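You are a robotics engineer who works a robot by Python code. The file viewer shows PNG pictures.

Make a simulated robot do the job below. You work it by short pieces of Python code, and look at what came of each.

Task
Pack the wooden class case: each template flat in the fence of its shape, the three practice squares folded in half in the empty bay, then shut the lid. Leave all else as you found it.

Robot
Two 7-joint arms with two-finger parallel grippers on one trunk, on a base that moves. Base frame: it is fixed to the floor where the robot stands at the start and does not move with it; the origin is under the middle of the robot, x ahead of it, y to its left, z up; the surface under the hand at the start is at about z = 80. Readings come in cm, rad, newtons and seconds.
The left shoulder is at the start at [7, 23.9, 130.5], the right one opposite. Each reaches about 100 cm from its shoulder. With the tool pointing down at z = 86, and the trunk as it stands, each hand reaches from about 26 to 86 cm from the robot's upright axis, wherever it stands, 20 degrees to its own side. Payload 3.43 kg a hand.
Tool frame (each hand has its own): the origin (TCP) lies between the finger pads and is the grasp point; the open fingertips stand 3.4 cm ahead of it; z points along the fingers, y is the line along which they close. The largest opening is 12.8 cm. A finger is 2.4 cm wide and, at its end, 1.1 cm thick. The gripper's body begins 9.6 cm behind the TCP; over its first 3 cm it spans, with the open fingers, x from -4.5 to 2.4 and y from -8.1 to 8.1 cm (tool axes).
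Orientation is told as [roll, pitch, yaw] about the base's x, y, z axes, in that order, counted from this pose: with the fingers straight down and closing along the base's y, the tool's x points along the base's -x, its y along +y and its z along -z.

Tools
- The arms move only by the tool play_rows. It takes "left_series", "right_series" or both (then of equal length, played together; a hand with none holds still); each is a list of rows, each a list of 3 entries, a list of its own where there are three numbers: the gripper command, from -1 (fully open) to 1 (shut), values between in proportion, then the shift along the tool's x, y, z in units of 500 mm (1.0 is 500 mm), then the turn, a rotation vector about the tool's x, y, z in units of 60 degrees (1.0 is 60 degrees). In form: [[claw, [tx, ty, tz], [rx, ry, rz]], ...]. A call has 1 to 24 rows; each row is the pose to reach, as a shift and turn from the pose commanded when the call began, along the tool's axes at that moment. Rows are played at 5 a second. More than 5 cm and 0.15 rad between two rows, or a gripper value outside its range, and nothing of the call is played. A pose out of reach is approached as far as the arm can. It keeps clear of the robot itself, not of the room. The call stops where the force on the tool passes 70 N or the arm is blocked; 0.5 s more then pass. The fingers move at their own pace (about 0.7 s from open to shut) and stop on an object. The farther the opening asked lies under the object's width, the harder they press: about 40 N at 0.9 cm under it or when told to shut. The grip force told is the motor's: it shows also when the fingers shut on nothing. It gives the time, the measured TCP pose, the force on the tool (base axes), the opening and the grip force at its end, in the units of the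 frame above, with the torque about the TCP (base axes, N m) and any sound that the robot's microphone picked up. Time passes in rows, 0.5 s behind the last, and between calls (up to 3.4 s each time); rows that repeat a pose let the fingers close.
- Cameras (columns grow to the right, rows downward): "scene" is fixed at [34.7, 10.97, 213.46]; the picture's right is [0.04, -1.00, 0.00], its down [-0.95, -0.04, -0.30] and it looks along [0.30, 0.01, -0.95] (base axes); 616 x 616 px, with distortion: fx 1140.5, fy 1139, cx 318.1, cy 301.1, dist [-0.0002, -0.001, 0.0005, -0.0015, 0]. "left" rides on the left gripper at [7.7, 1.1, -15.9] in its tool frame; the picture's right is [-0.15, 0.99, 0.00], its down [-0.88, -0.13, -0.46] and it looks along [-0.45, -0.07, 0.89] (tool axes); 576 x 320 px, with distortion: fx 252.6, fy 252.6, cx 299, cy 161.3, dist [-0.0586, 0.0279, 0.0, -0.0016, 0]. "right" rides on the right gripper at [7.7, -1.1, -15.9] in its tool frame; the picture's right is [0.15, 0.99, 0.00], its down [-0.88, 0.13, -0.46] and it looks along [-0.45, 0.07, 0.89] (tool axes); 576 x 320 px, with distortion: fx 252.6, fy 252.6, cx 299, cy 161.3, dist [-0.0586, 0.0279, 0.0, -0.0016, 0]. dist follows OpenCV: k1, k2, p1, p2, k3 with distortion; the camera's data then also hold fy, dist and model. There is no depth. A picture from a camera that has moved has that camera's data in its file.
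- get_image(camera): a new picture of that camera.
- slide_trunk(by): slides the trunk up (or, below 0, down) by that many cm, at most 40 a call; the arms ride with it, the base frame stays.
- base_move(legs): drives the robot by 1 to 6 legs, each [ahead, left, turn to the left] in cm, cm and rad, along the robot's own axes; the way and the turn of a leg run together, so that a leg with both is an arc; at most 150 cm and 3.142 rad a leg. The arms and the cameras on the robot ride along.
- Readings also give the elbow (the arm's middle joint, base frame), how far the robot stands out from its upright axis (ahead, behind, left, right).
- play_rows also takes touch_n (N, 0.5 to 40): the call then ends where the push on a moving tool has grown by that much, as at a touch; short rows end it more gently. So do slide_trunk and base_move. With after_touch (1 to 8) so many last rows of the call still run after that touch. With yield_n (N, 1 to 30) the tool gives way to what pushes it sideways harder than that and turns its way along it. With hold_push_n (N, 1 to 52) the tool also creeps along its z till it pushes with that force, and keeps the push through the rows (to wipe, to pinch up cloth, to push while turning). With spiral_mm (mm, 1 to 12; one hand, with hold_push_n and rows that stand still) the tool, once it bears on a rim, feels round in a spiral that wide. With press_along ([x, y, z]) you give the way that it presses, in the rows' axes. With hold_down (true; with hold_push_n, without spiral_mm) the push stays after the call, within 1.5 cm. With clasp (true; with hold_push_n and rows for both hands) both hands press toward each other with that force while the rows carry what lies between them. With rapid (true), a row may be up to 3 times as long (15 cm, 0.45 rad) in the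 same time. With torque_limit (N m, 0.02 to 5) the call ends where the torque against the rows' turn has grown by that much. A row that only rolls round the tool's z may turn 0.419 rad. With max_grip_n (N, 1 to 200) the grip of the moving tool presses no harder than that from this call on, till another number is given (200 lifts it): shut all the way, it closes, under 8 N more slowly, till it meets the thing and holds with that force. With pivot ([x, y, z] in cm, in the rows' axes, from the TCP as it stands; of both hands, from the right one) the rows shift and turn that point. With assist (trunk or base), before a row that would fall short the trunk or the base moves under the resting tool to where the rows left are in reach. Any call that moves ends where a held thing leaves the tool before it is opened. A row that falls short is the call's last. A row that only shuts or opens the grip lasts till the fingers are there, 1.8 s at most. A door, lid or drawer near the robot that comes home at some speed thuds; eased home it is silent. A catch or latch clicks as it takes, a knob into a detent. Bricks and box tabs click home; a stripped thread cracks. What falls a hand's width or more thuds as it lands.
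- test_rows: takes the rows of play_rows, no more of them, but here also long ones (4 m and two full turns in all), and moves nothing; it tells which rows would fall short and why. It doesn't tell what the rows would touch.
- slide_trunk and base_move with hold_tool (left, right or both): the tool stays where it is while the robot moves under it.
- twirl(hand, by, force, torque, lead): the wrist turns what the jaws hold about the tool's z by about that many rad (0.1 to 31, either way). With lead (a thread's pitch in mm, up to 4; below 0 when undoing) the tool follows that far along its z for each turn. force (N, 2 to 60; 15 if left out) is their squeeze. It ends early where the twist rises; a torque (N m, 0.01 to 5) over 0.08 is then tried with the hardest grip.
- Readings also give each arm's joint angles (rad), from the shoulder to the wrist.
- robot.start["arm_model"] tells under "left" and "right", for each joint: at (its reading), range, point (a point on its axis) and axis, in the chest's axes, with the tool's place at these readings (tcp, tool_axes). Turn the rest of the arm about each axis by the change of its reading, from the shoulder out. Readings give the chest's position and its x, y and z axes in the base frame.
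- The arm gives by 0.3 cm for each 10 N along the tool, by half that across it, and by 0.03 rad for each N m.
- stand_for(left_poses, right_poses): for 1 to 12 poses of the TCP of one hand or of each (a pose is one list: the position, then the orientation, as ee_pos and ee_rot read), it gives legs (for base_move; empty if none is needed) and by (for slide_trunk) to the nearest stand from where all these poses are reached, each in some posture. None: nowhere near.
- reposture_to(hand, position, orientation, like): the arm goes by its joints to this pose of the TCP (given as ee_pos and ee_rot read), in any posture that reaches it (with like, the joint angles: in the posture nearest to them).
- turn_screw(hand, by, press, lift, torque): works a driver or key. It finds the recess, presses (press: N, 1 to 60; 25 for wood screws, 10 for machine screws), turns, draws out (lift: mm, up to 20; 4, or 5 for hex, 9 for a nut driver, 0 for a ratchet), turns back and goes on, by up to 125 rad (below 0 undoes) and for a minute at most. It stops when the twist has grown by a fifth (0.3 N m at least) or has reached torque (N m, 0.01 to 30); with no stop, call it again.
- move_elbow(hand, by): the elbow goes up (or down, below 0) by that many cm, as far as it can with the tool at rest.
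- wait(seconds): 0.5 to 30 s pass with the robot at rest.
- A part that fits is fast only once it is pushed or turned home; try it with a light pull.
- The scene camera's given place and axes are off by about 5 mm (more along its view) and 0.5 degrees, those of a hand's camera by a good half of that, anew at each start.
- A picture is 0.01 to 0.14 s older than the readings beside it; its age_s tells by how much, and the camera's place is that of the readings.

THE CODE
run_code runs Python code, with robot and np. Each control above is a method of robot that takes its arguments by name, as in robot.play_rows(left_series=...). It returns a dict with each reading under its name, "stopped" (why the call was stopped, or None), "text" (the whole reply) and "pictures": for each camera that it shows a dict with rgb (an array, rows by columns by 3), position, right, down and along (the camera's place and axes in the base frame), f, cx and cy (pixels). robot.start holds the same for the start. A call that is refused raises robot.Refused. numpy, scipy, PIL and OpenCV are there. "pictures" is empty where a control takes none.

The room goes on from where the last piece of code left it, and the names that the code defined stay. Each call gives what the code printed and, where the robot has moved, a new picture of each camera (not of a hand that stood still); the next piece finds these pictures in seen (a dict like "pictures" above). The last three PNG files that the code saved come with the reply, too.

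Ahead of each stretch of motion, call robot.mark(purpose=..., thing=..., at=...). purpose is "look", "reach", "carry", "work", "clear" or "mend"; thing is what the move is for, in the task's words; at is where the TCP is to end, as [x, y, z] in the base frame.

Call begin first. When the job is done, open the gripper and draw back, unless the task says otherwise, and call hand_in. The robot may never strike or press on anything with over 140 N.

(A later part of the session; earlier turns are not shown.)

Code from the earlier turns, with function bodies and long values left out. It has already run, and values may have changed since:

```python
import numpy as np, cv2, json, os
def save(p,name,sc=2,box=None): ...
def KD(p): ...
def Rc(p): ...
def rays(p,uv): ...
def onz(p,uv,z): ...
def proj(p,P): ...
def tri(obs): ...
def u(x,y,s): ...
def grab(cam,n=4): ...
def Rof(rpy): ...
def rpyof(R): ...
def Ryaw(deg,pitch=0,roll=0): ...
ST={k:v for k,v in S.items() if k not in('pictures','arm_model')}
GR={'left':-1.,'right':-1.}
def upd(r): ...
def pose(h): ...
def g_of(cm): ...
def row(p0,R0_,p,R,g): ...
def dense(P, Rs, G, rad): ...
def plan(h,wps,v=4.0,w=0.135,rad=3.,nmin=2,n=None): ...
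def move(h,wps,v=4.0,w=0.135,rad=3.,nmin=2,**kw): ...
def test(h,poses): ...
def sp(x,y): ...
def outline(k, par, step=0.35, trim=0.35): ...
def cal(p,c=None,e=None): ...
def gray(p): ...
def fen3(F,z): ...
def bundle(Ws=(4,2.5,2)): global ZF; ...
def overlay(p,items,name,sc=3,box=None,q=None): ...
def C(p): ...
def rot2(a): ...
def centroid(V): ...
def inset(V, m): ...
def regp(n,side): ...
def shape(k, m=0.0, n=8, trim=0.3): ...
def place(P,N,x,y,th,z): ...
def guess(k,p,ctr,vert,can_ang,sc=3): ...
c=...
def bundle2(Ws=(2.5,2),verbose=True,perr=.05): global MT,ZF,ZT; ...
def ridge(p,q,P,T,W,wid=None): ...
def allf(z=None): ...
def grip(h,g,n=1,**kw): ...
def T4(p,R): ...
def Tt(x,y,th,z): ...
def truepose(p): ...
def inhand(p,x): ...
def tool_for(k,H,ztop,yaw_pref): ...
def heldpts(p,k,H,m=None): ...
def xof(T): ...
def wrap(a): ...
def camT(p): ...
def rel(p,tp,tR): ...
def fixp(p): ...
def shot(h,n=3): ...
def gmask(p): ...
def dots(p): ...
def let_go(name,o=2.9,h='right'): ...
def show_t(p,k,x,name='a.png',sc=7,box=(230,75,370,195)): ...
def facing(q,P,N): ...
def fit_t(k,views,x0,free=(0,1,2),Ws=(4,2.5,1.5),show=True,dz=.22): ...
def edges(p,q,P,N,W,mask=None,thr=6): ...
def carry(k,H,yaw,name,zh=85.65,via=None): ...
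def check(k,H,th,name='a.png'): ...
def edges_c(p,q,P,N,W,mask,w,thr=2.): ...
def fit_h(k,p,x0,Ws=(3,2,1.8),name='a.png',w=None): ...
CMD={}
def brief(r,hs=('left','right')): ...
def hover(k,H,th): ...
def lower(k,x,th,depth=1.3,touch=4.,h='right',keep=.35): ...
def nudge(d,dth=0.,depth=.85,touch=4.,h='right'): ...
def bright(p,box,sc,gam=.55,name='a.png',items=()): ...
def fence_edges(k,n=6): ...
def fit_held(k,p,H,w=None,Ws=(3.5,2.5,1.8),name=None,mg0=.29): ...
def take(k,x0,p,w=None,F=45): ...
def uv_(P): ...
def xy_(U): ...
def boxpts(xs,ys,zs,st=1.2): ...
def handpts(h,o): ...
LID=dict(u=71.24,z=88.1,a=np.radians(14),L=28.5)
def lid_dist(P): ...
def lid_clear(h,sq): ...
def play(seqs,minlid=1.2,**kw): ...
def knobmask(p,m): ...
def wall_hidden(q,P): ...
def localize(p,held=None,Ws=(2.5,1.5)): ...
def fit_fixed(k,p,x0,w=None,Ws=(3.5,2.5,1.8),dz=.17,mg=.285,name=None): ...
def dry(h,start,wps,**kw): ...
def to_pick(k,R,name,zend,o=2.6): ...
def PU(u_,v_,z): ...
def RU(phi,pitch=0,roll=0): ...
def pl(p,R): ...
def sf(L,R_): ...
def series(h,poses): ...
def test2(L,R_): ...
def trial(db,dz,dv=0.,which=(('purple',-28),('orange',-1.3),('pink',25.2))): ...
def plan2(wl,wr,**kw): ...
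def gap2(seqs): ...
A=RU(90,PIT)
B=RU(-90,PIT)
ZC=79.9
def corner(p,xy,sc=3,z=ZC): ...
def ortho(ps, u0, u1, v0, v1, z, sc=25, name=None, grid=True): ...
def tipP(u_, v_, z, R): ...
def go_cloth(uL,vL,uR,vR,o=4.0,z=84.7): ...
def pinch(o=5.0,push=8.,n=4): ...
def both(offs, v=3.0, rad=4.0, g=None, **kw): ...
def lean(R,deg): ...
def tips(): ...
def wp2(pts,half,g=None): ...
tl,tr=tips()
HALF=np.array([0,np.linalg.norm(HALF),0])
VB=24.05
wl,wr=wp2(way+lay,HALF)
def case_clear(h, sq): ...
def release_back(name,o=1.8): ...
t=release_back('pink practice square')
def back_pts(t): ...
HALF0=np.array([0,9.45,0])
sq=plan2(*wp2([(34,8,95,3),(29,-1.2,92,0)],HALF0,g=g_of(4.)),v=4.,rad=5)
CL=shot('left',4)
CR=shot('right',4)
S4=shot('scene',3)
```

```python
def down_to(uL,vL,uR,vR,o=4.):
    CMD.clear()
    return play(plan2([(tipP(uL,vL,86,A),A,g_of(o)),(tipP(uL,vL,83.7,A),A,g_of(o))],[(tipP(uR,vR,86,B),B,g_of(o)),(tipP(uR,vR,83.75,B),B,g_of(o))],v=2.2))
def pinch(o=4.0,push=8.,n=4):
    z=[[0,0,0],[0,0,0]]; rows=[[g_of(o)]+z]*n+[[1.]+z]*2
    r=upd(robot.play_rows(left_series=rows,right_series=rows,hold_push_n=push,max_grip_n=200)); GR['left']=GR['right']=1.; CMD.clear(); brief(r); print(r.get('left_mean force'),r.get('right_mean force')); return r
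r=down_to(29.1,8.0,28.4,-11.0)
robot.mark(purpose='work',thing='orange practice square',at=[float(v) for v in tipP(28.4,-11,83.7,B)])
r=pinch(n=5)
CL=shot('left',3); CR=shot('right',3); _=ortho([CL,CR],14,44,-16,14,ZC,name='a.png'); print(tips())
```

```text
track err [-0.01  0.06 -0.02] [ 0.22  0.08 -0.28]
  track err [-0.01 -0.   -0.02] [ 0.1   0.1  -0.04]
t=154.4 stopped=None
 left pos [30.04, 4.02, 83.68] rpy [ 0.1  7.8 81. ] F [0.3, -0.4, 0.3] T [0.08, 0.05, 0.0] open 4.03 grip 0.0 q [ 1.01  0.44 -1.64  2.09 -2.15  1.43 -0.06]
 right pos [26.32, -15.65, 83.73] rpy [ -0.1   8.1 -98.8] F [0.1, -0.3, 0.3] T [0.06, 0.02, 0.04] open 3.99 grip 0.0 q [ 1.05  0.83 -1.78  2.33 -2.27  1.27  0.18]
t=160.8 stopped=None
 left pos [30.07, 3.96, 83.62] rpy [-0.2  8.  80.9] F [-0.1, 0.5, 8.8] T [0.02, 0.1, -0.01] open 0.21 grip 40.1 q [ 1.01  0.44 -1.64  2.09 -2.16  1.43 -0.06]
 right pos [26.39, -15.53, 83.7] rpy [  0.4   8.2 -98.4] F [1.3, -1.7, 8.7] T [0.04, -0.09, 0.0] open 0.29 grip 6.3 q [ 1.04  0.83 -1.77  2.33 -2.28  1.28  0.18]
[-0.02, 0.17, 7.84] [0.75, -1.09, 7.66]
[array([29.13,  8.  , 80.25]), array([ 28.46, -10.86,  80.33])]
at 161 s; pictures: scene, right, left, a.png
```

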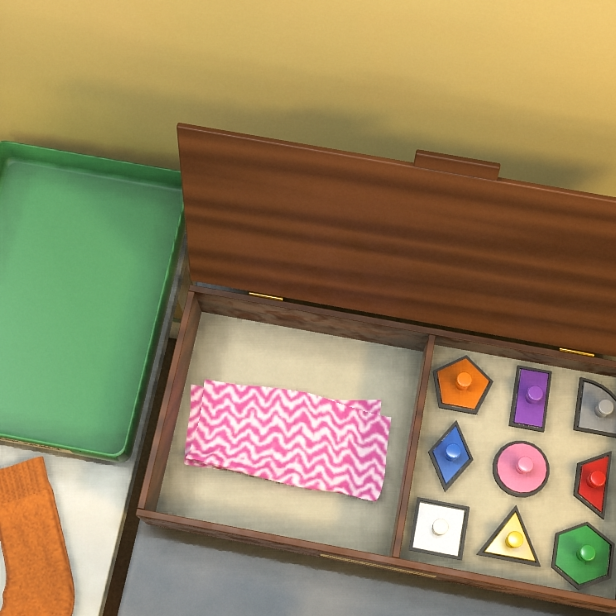

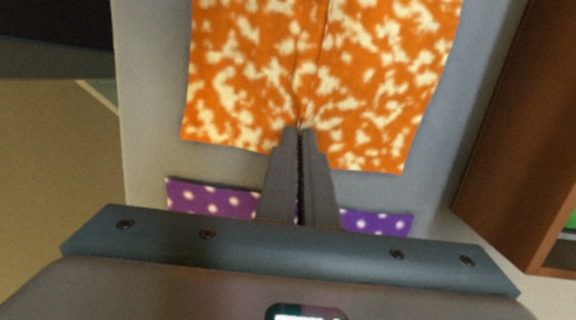

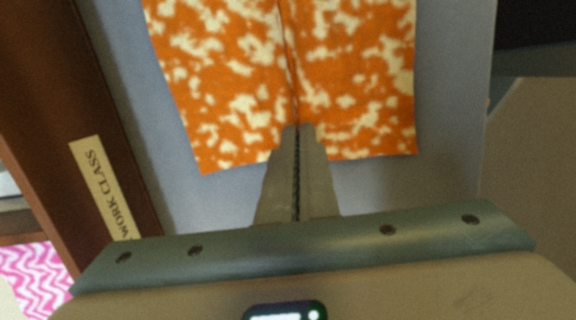

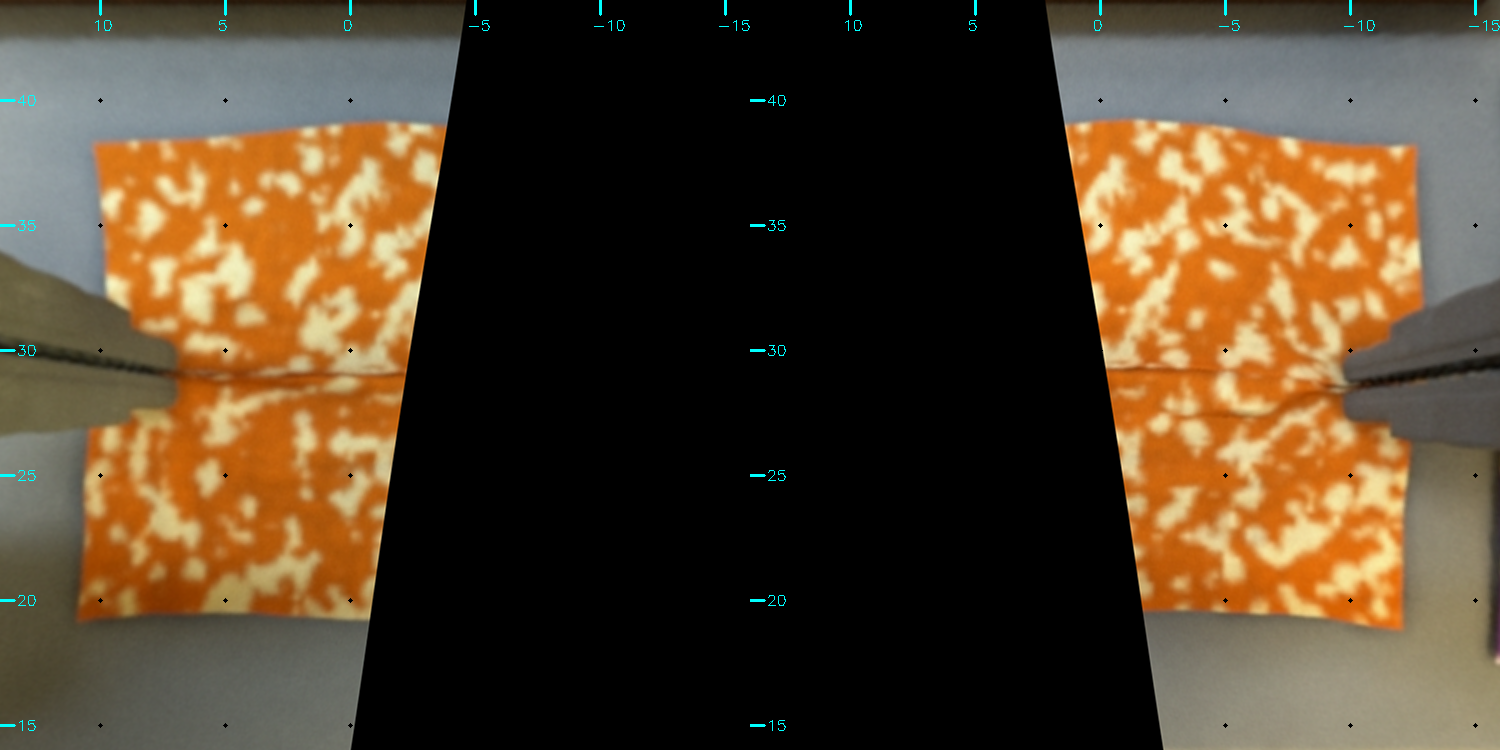

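```python
def ease_off():
    pL,RL=pose('left'); pR,RR=pose('right')
    r=play({'left':[(pL+[0,0,z],RL,1.) for z in(.35,.6)],'right':[(pR+[0,0,z],RR,1.) for z in(.35,.6)]}); CMD.clear()
    assert min(ST['left_finger_force'],ST['right_finger_force'])>25 and min(ST['left_opening'],ST['right_opening'])>.08
robot.mark(purpose='work',thing='orange practice square',at=[float(v) for v in tipP(36,-6,102,B)])
ease_off()
tl,tr=tips(); c=(tl+tr)/2; H1=(tl-tr)/2; H1[2]=0; HALF=np.array([0,np.linalg.norm(H1),0]); print(c,H1)
wl,wr=wp2([(c[0],c[1],c[2]+8.5,0)],H1); wl2,wr2=wp2([(36,c[1]+4,99,2)],HALF)
print(test2([w[:2] for w in wl+wl2],[w[:2] for w in wr+wr2]))
r=play(plan2(wl+wl2,wr+wr2,v=2.4,rad=3))
CL=shot('left',3); CR=shot('right',3); save(CL,'a.png',2); save(CR,'b.png',2)
```

```text
track err [-0.02  0.06 -0.33] [0.13 0.09 0.1 ]
  track err [-0.06  0.02 -0.31] [-0.13  0.31  0.04]
t=161.7 stopped=None
 left pos [30.05, 4.02, 83.89] rpy [-0.1  7.9 81. ] F [0.5, 0.0, -0.2] T [-0.05, 0.08, -0.02] open 0.21 grip 40.0 q [ 1.01  0.45 -1.63  2.1  -2.16  1.43 -0.06]
 right pos [26.33, -15.51, 83.99] rpy [  0.1   8.  -98.4] F [0.0, 0.9, 0.1] T [-0.11, 0.0, 0.01] open 0.25 grip 4.7 q [ 1.05  0.83 -1.77  2.34 -2.27  1.28  0.18]
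Traceback (most recent call last):
  File "code73", line 7, in <module>
    ease_off()
    ~~~~~~~~^^
  File "code73", line 5, in ease_off
    assert min(ST['left_finger_force'],ST['right_finger_force'])>25 and min(ST['left_opening'],ST['right_opening'])>.08
           ^^^^^^^^^^^^^^^^^^^^^^^^^^^^^^^^^^^^^^^^^^^^^^^^^^^^^^^^^^^^^^^^^^^^^^^^^^^^^^^^^^^^^^^^^^^^^^^^^^^^^^^^^^^^
AssertionError
at 162 s; pictures: scene
```

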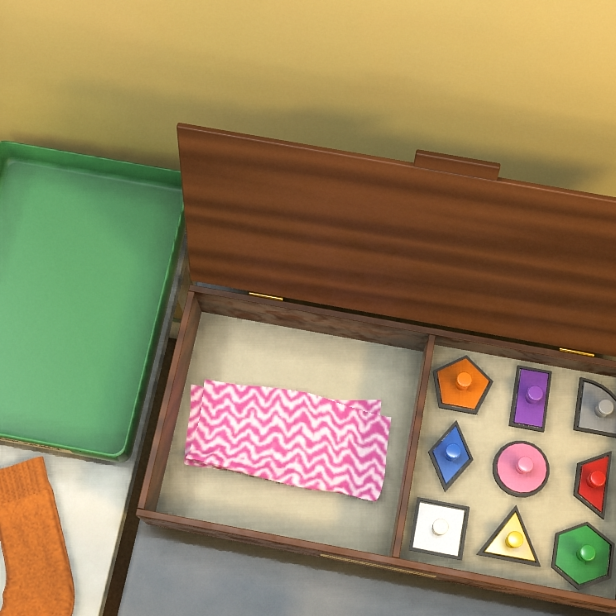

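```python
r=grip('right',1.,n=1,max_grip_n=45)
print([l for l in r['text'].split('\n') if 'right' in l or 'stop' in l])
```

```text
t=161.9 stopped=None
 right pos [26.35, -15.51, 83.99] rpy [  0.1   8.  -98.4] F [-0.3, 0.6, 0.0] T [-0.06, -0.05, 0.0] open 0.25 grip 4.8 q [ 1.05  0.83 -1.77  2.34 -2.27  1.28  0.18]
['right_ee_pos: [26.35, -15.51, 83.99]', 'right_ee_rot: [0.002, 0.14, -1.717]', 'right_wrist_force: [-0.3, 0.6, 0.0]', 'right_mean force: [0.08, 0.74, 0.23]', 'right_ft_torque: [-0.06, -0.05, 0.0]', 'right_opening: 0.25', 'right_finger_force: 4.8', 'right_joint angles: [1.049, 0.827, -1.77, 2.337, -2.267, 1.285, 0.182]', 'right_elbow: [23.8, -51.7, 114.5]', "right joints allow a turn about the tool's z of: [3.491, -3.665]"]
at 162 s; pictures: scene
```

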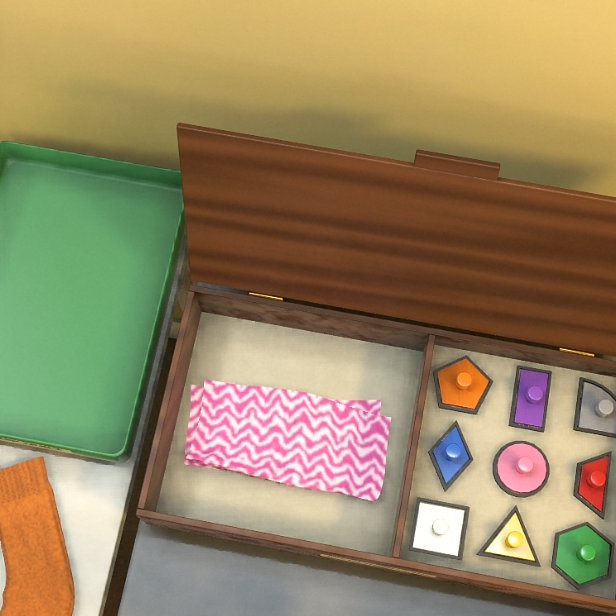

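```python
r=grip('right',1.,n=2,max_grip_n=30)
CR=shot('right',3); save(CR,'c.png',8,(240,80,360,180))
```

```text
t=162.4 stopped=None
 right pos [26.35, -15.55, 84.02] rpy [  0.    8.1 -98.4] F [0.5, 0.6, 0.1] T [-0.01, 0.06, 0.02] open 0.21 grip 39.7 q [ 1.05  0.83 -1.77  2.34 -2.26  1.28  0.18]
at 162 s; pictures: scene, c.png
```

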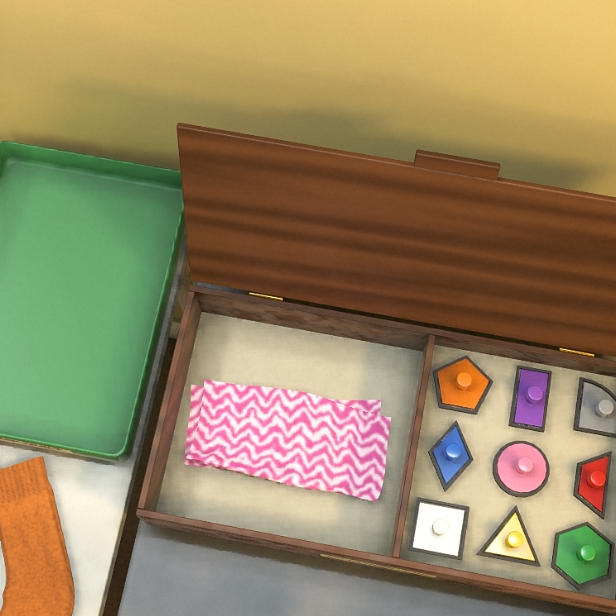

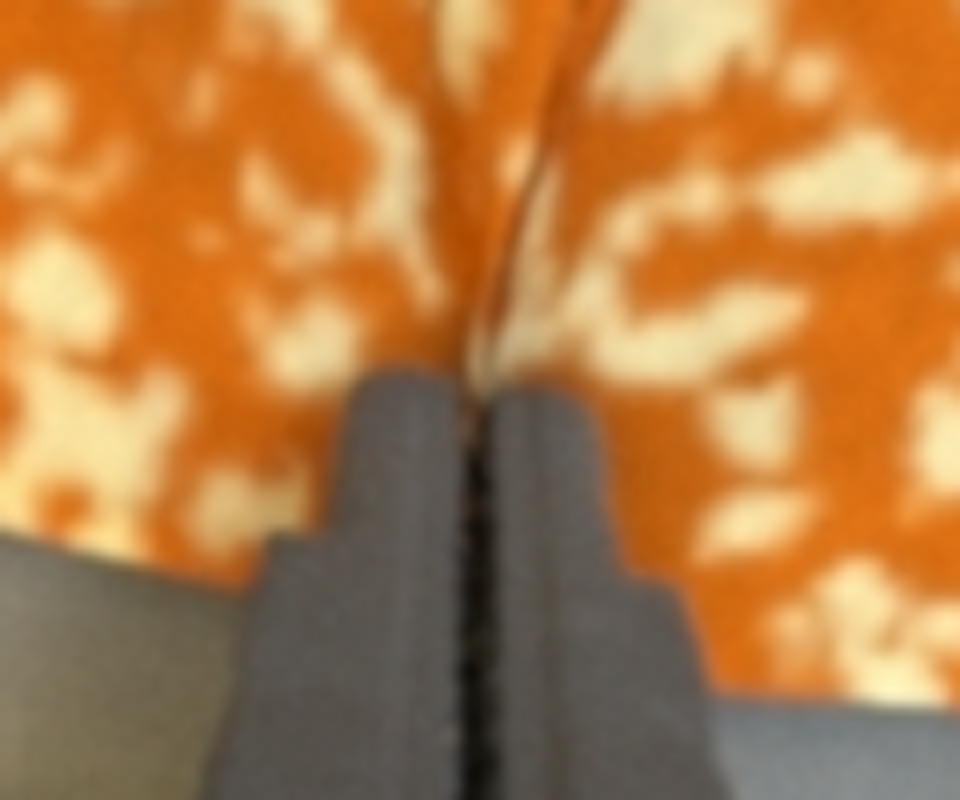

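```python
CMD.clear()
robot.mark(purpose='work',thing='orange practice square',at=[float(v) for v in tipP(36,-6,102,B)])
tl,tr=tips(); c=(tl+tr)/2; H1=(tl-tr)/2; H1[2]=0; HALF=np.array([0,np.linalg.norm(H1),0]); print(c,H1)
wl,wr=wp2([(c[0],c[1],c[2]+8.5,0)],H1); wl2,wr2=wp2([(36,c[1]+4,99,2)],HALF)
t=test2([w[:2] for w in wl+wl2],[w[:2] for w in wr+wr2]); print(t); assert 'every row' in t
r=play(plan2(wl+wl2,wr+wr2,v=2.4,rad=3))
CL=shot('left',3); CR=shot('right',3); save(CL,'a.png',2); save(CR,'b.png',2)
```

```text
[28.76 -1.42 80.58] [0.36 9.48 0.  ]
every row is in reach
  track err [ 0.06 -0.07 -0.  ] [0.26 0.37 0.02]
  track err [-0.07 -0.05  0.03] [ 0.29 -0.2  -0.19]
t=165.2 stopped=None
 left pos [37.43, 6.88, 102.36] rpy [-1.6  7.8 81.1] F [0.6, -0.5, -0.3] T [-0.03, 0.13, -0.02] open 0.21 grip 40.4 q [ 1.3   0.51 -1.39  2.15 -1.76  1.6  -0.12]
 right pos [34.28, -12.78, 102.39] rpy [  2.2   8.3 -98.6] F [-0.1, 0.5, -0.5] T [0.01, -0.03, 0.0] open 0.21 grip 39.8 q [ 1.42  0.76 -1.55  2.35 -1.77  1.45  0.17]
at 166 s; pictures: scene, right, left, a.png, b.png
```

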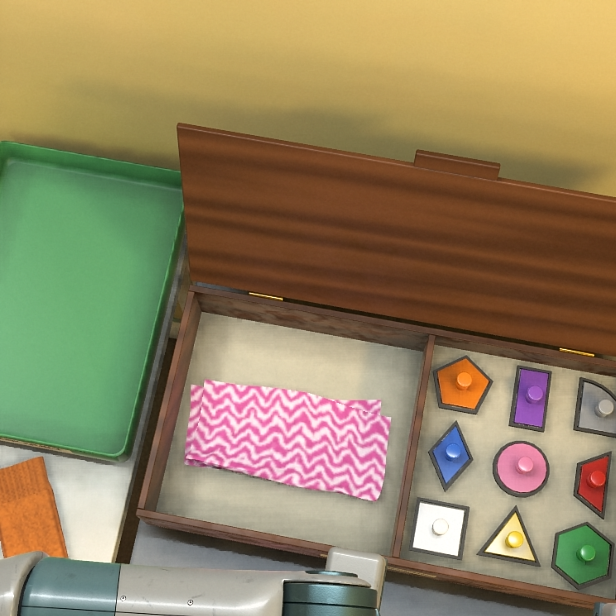

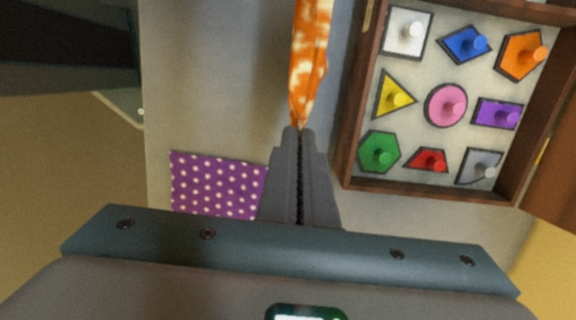

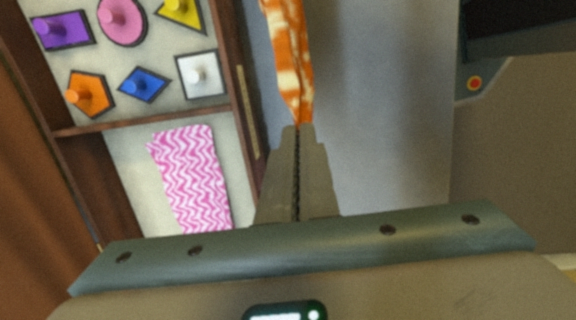

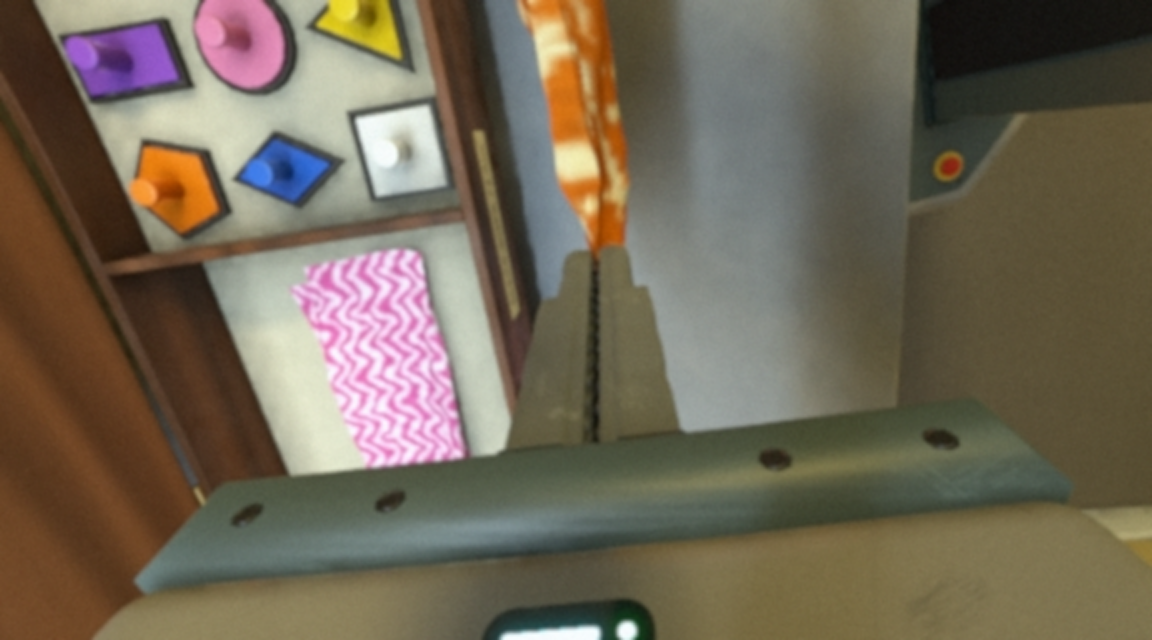

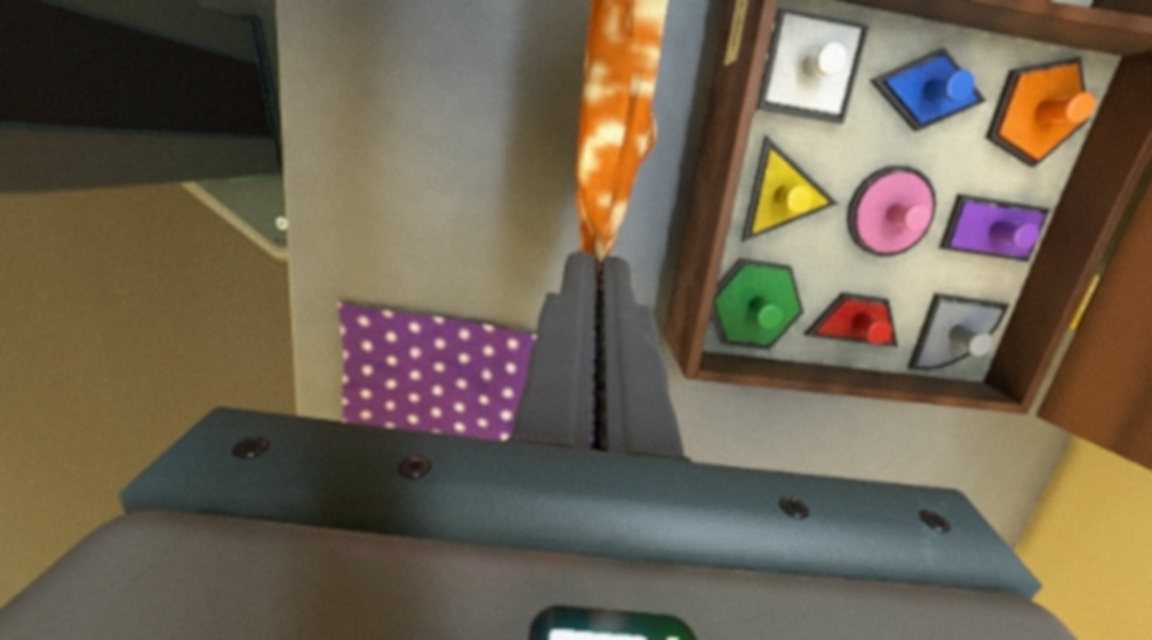

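```python
way=[(43,12,101.5,6),(56,VB,101.5,16),(63,VB,100,22),(66.2,VB,92.5,25)]; lay=[(65.2,VB,90.3,26),(56.3,VB,83.1,30),(55.2,VB,82.8,30)]
wl,wr=wp2(way+lay,HALF); t=test2([w[:2] for w in wl],[w[:2] for w in wr]); print(t); assert 'every row' in t
robot.mark(purpose='carry',thing='orange practice square',at=[float(v) for v in wr[-1][0]])
sq=plan2(*wp2(way,HALF),v=3.,rad=5); print(gap2(sq),[(lid_clear(h,sq[h]),case_clear(h,sq[h])) for h in sq])
r=play(sq); assert not r['stopped'] and min(ST['left_opening'],ST['right_opening'])>.08
S4=shot('scene',2); save(S4,'a.png',3,(100,270,480,616))
robot.mark(purpose='work',thing='orange practice square',at=[float(v) for v in wr[-1][0]])
r=play(plan2(*wp2(lay,HALF),v=1.6,rad=1.5))
S4=shot('scene',3); save(S4,'c.png',3,(100,270,480,616))
```

```text
every row is in reach
4.0 [((np.float64(4.9), 15, 16), np.float64(4.3)), ((np.float64(4.9), 15, 16), np.float64(4.3))]
  track err [-0.02 -0.01 -0.09] [0.08 0.22 0.01]
  track err [ 0.03 -0.18  0.03] [ 0.26 -0.02 -0.25]
t=170.2 stopped=None
 left pos [69.16, 23.78, 95.46] rpy [-25.    7.2  77.9] F [1.0, -0.5, -0.9] T [-0.29, 0.18, -0.13] open 0.21 grip 40.5 q [ 1.22  0.62 -1.32  1.35 -1.97  1.1  -1.02]
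 right pos [66.2, 3.93, 95.58] rpy [ 25.2   7.5 -95.6] F [2.0, 1.0, -0.5] T [0.17, 0.28, 0.15] open 0.21 grip 39.7 q [ 1.39  0.18 -1.65  1.32 -2.13  1.18 -0.18]
  track err [-0.06  0.   -0.02] [0.01 0.34 0.11]
  track err [ 0.08 -0.17  0.04] [-0.21  0.07 -0.12]
t=173.3 stopped=None
 left pos [57.99, 25.5, 85.7] rpy [-29.9   7.   77.4] F [1.4, -0.3, -1.1] T [-0.3, 0.2, -0.17] open 0.21 grip 39.9 q [ 0.98  0.81 -1.37  1.71 -2.3   0.93 -0.74]
 right pos [55.11, 5.65, 85.76] rpy [ 30.2   6.7 -94.8] F [2.9, 0.7, -0.5] T [0.21, 0.38, 0.19] open 0.21 grip 39.7 q [ 1.22  0.2  -1.77  1.61 -2.5   1.26  0.18]
at 173 s; pictures: scene, right, left, a.png, c.png
```

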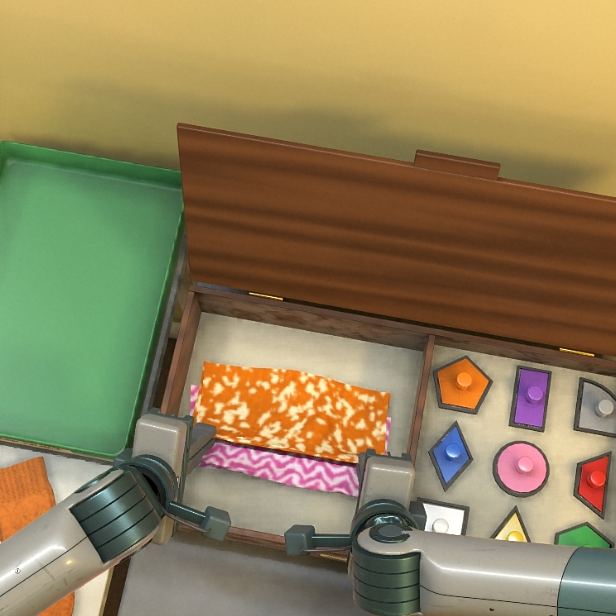

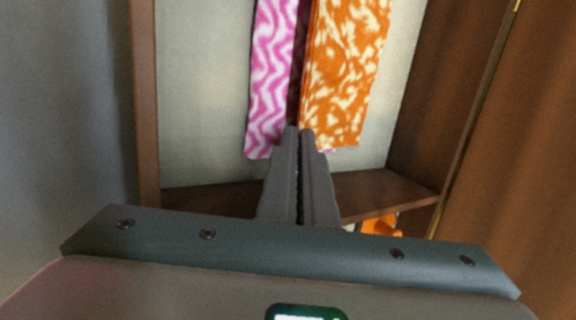

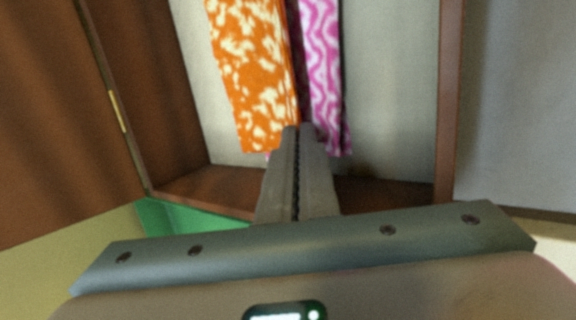

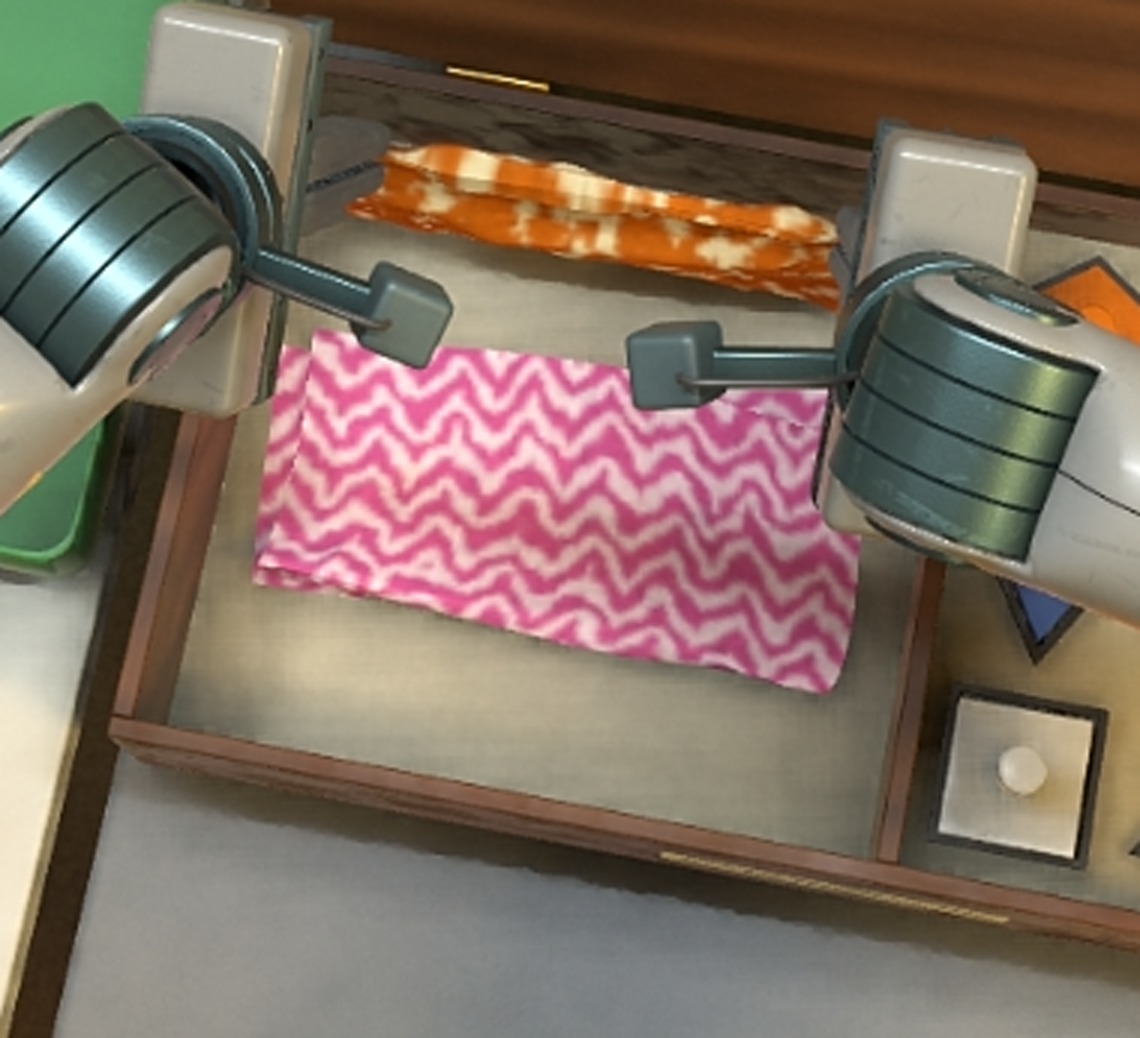

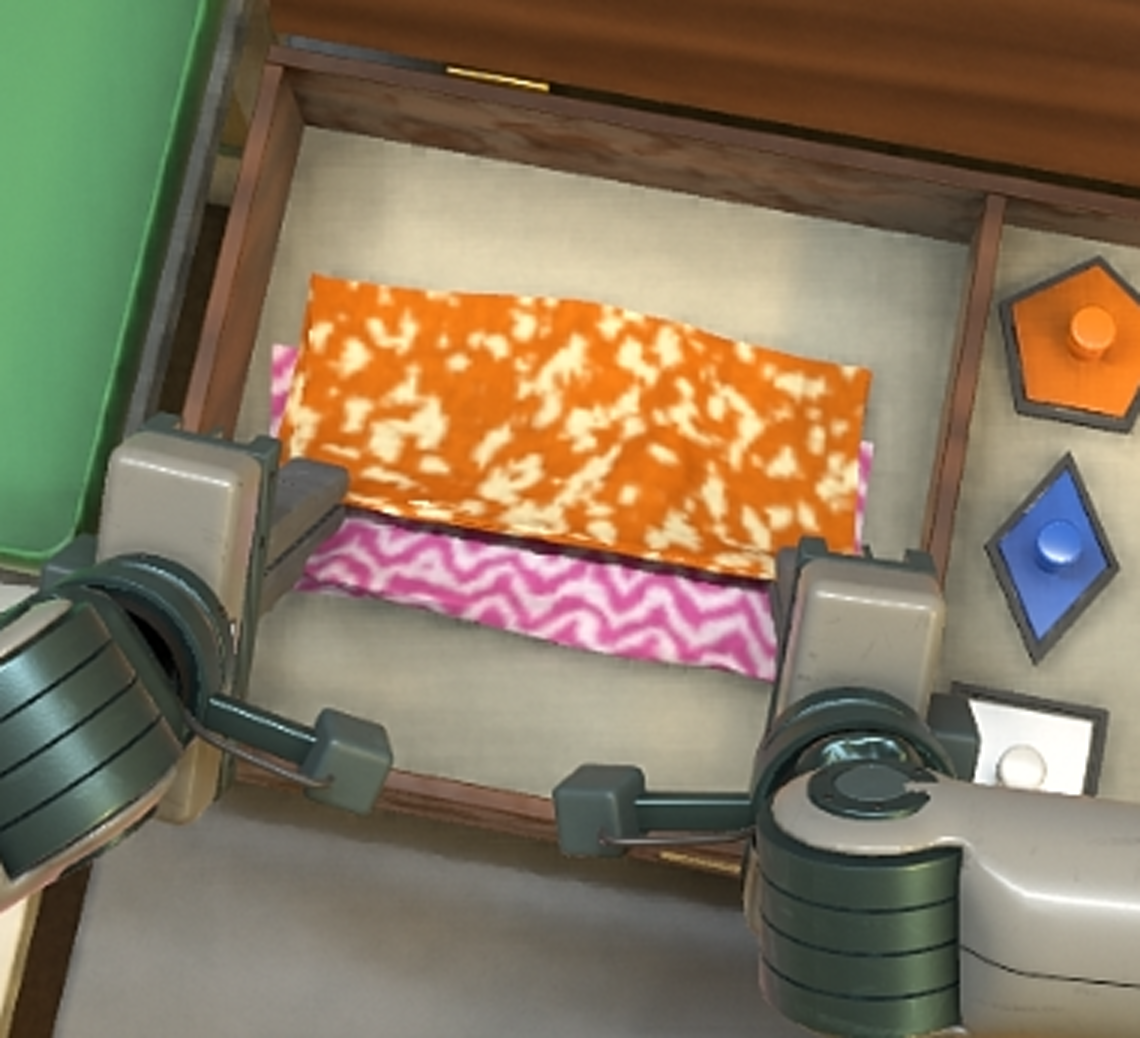

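```python
CL=shot('left',10); CR=shot('right',10); S4=shot('scene',10)
save(CL,'a.png',7,(195,0,345,175)); save(CR,'b.png',7,(255,0,405,175)); _=ortho([S4],52,68,9,39,81.0,sc=50,name='c.png')
```

```text
at 173 s; pictures: a.png, b.png, c.png
```

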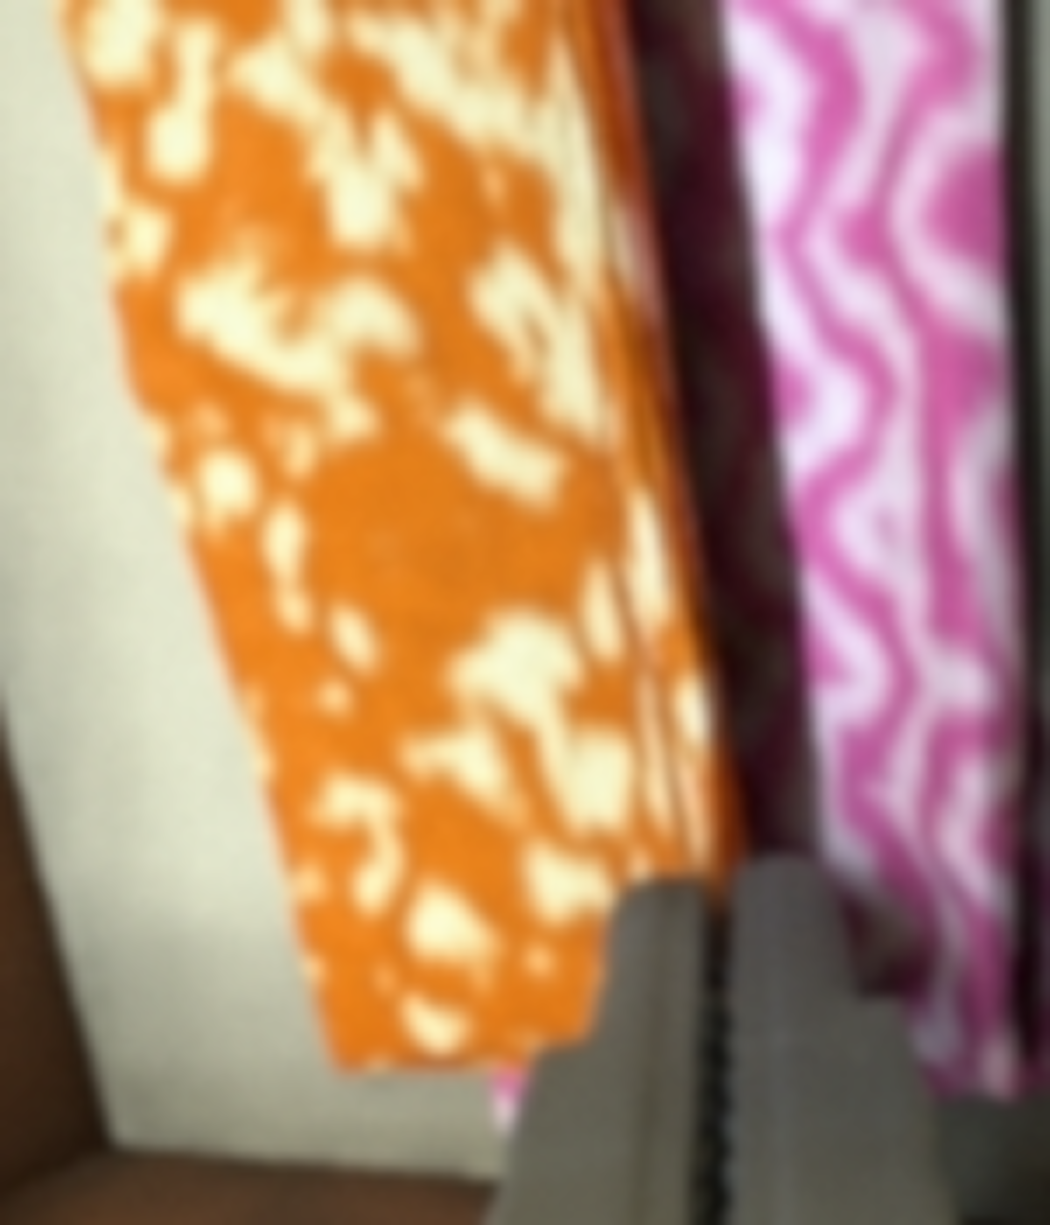

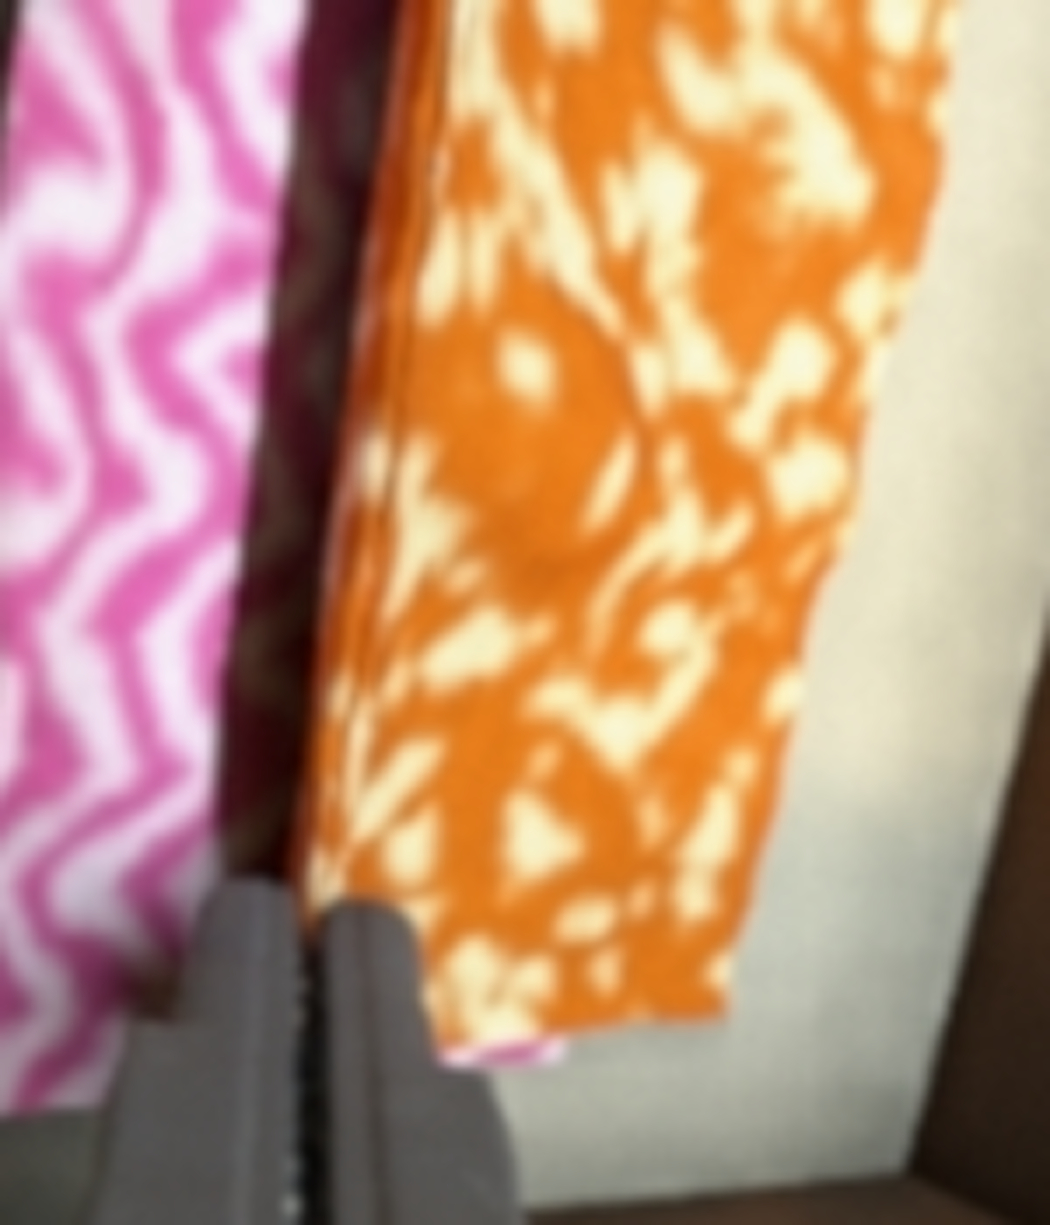

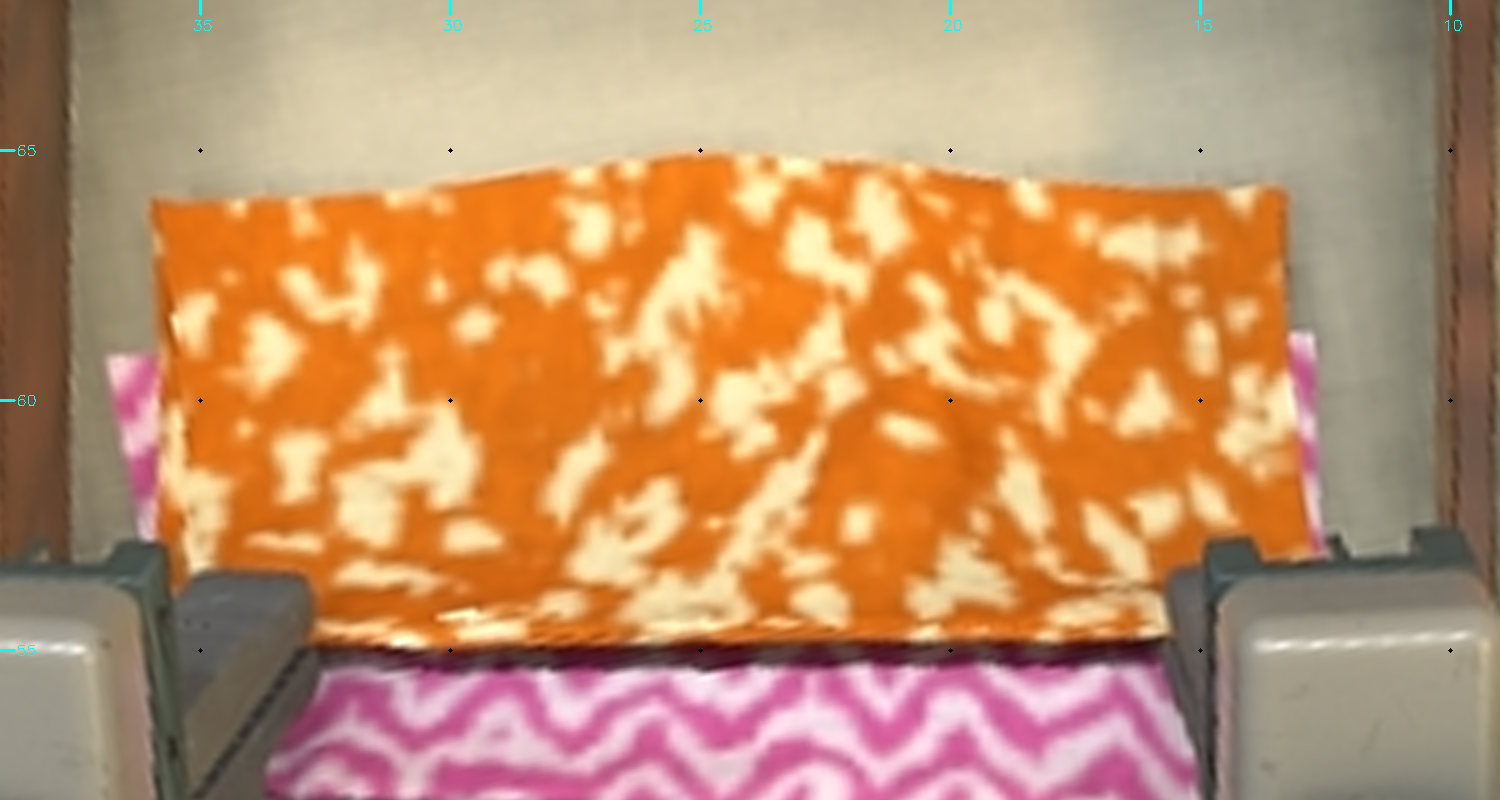

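```python
print(tips(), HALF, HALF0, VB, LID)
```

```text
[array([55.2 , 33.53, 82.8 ]), array([55.2 , 14.57, 82.8 ])] [0.   9.48 0.  ] [0.   9.45 0.  ] 24.05 {'u': 71.24, 'z': 88.1, 'a': np.float64(0.24434609527920614), 'L': 28.5}
at 173 s; pictures: none, as the robot has not moved
```

```python
t=release_back('orange practice square')
wl,wr=wp2(back_pts(t),HALF)
wl2,wr2=wp2([(42,12,98,10),(32,-18,96,3),(29,-28,92,0)],HALF0,g=g_of(4.))
sq=plan2(wl+wl2,wr+wr2,v=3.,rad=2.5)
print(len(sq['left']),case_clear('left',sq['left']),case_clear('right',sq['right']),lid_clear('left',sq['left']),lid_clear('right',sq['right']))
print(test2([w[:2] for w in wl+wl2],[w[:2] for w in wr+wr2]))
```

```text
t=173.9 stopped=None
 left pos [58.01, 25.56, 85.67] rpy [-29.9   7.1  77.4] F [1.5, 1.6, -1.3] T [-0.29, 0.12, -0.15] open 1.81 grip 0.1 q [ 0.98  0.81 -1.37  1.71 -2.3   0.93 -0.74]
 right pos [55.12, 5.62, 85.74] rpy [ 30.2   6.7 -94.8] F [3.0, -1.2, -1.1] T [0.17, 0.36, 0.18] open 1.81 grip 0.0 q [ 1.22  0.2  -1.77  1.6  -2.5   1.26  0.18]
25 1.9 1.8 (np.float64(14.9), 0, 25) (np.float64(14.8), 0, 25)
every row is in reach
at 174 s; pictures: scene, right, left
```

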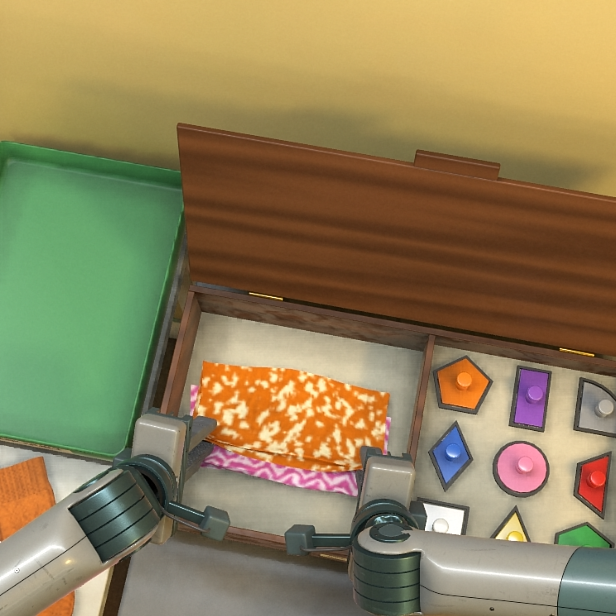

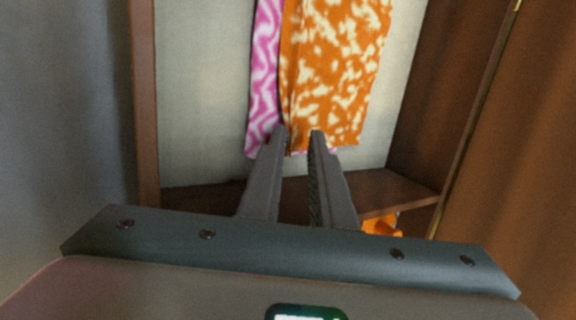

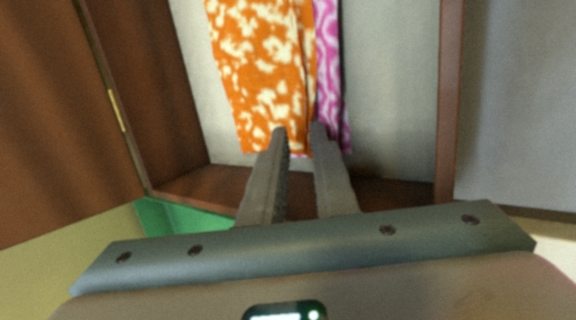

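```python
robot.mark(purpose='reach',thing='purple practice square',at=[float(v) for v in wr2[-1][0]])
r=play(sq)
CL=shot('left'); CR=shot('right'); CS=shot('scene')
print(type(CL))
ortho([CL,CR],14,44,-43,-13,ZC,name='a.png')
```

```text
track err [ 0.02 -0.13 -0.02] [ 0.32 -0.05  0.14]
  track err [-0.21  0.01 -0.06] [-0.15 -0.38 -0.23]
t=181.0 stopped=None
 left pos [25.94, -22.39, 95.35] rpy [ 0.   7.7 81.4] F [0.5, 0.4, 0.2] T [-0.06, 0.09, 0.0] open 4.1 grip 0.1 q [ 1.15 -0.21 -1.54  1.75 -1.99  1.62  0.19]
 right pos [22.71, -41.87, 95.31] rpy [  0.4   7.9 -98.9] F [-0.4, 0.2, -0.3] T [-0.02, -0.06, 0.01] open 4.1 grip 0.0 q [ 1.2   1.63 -1.64  2.38 -1.81  1.14 -0.64]
<class 'dict'>
at 181 s; pictures: scene, right, left, a.png
```

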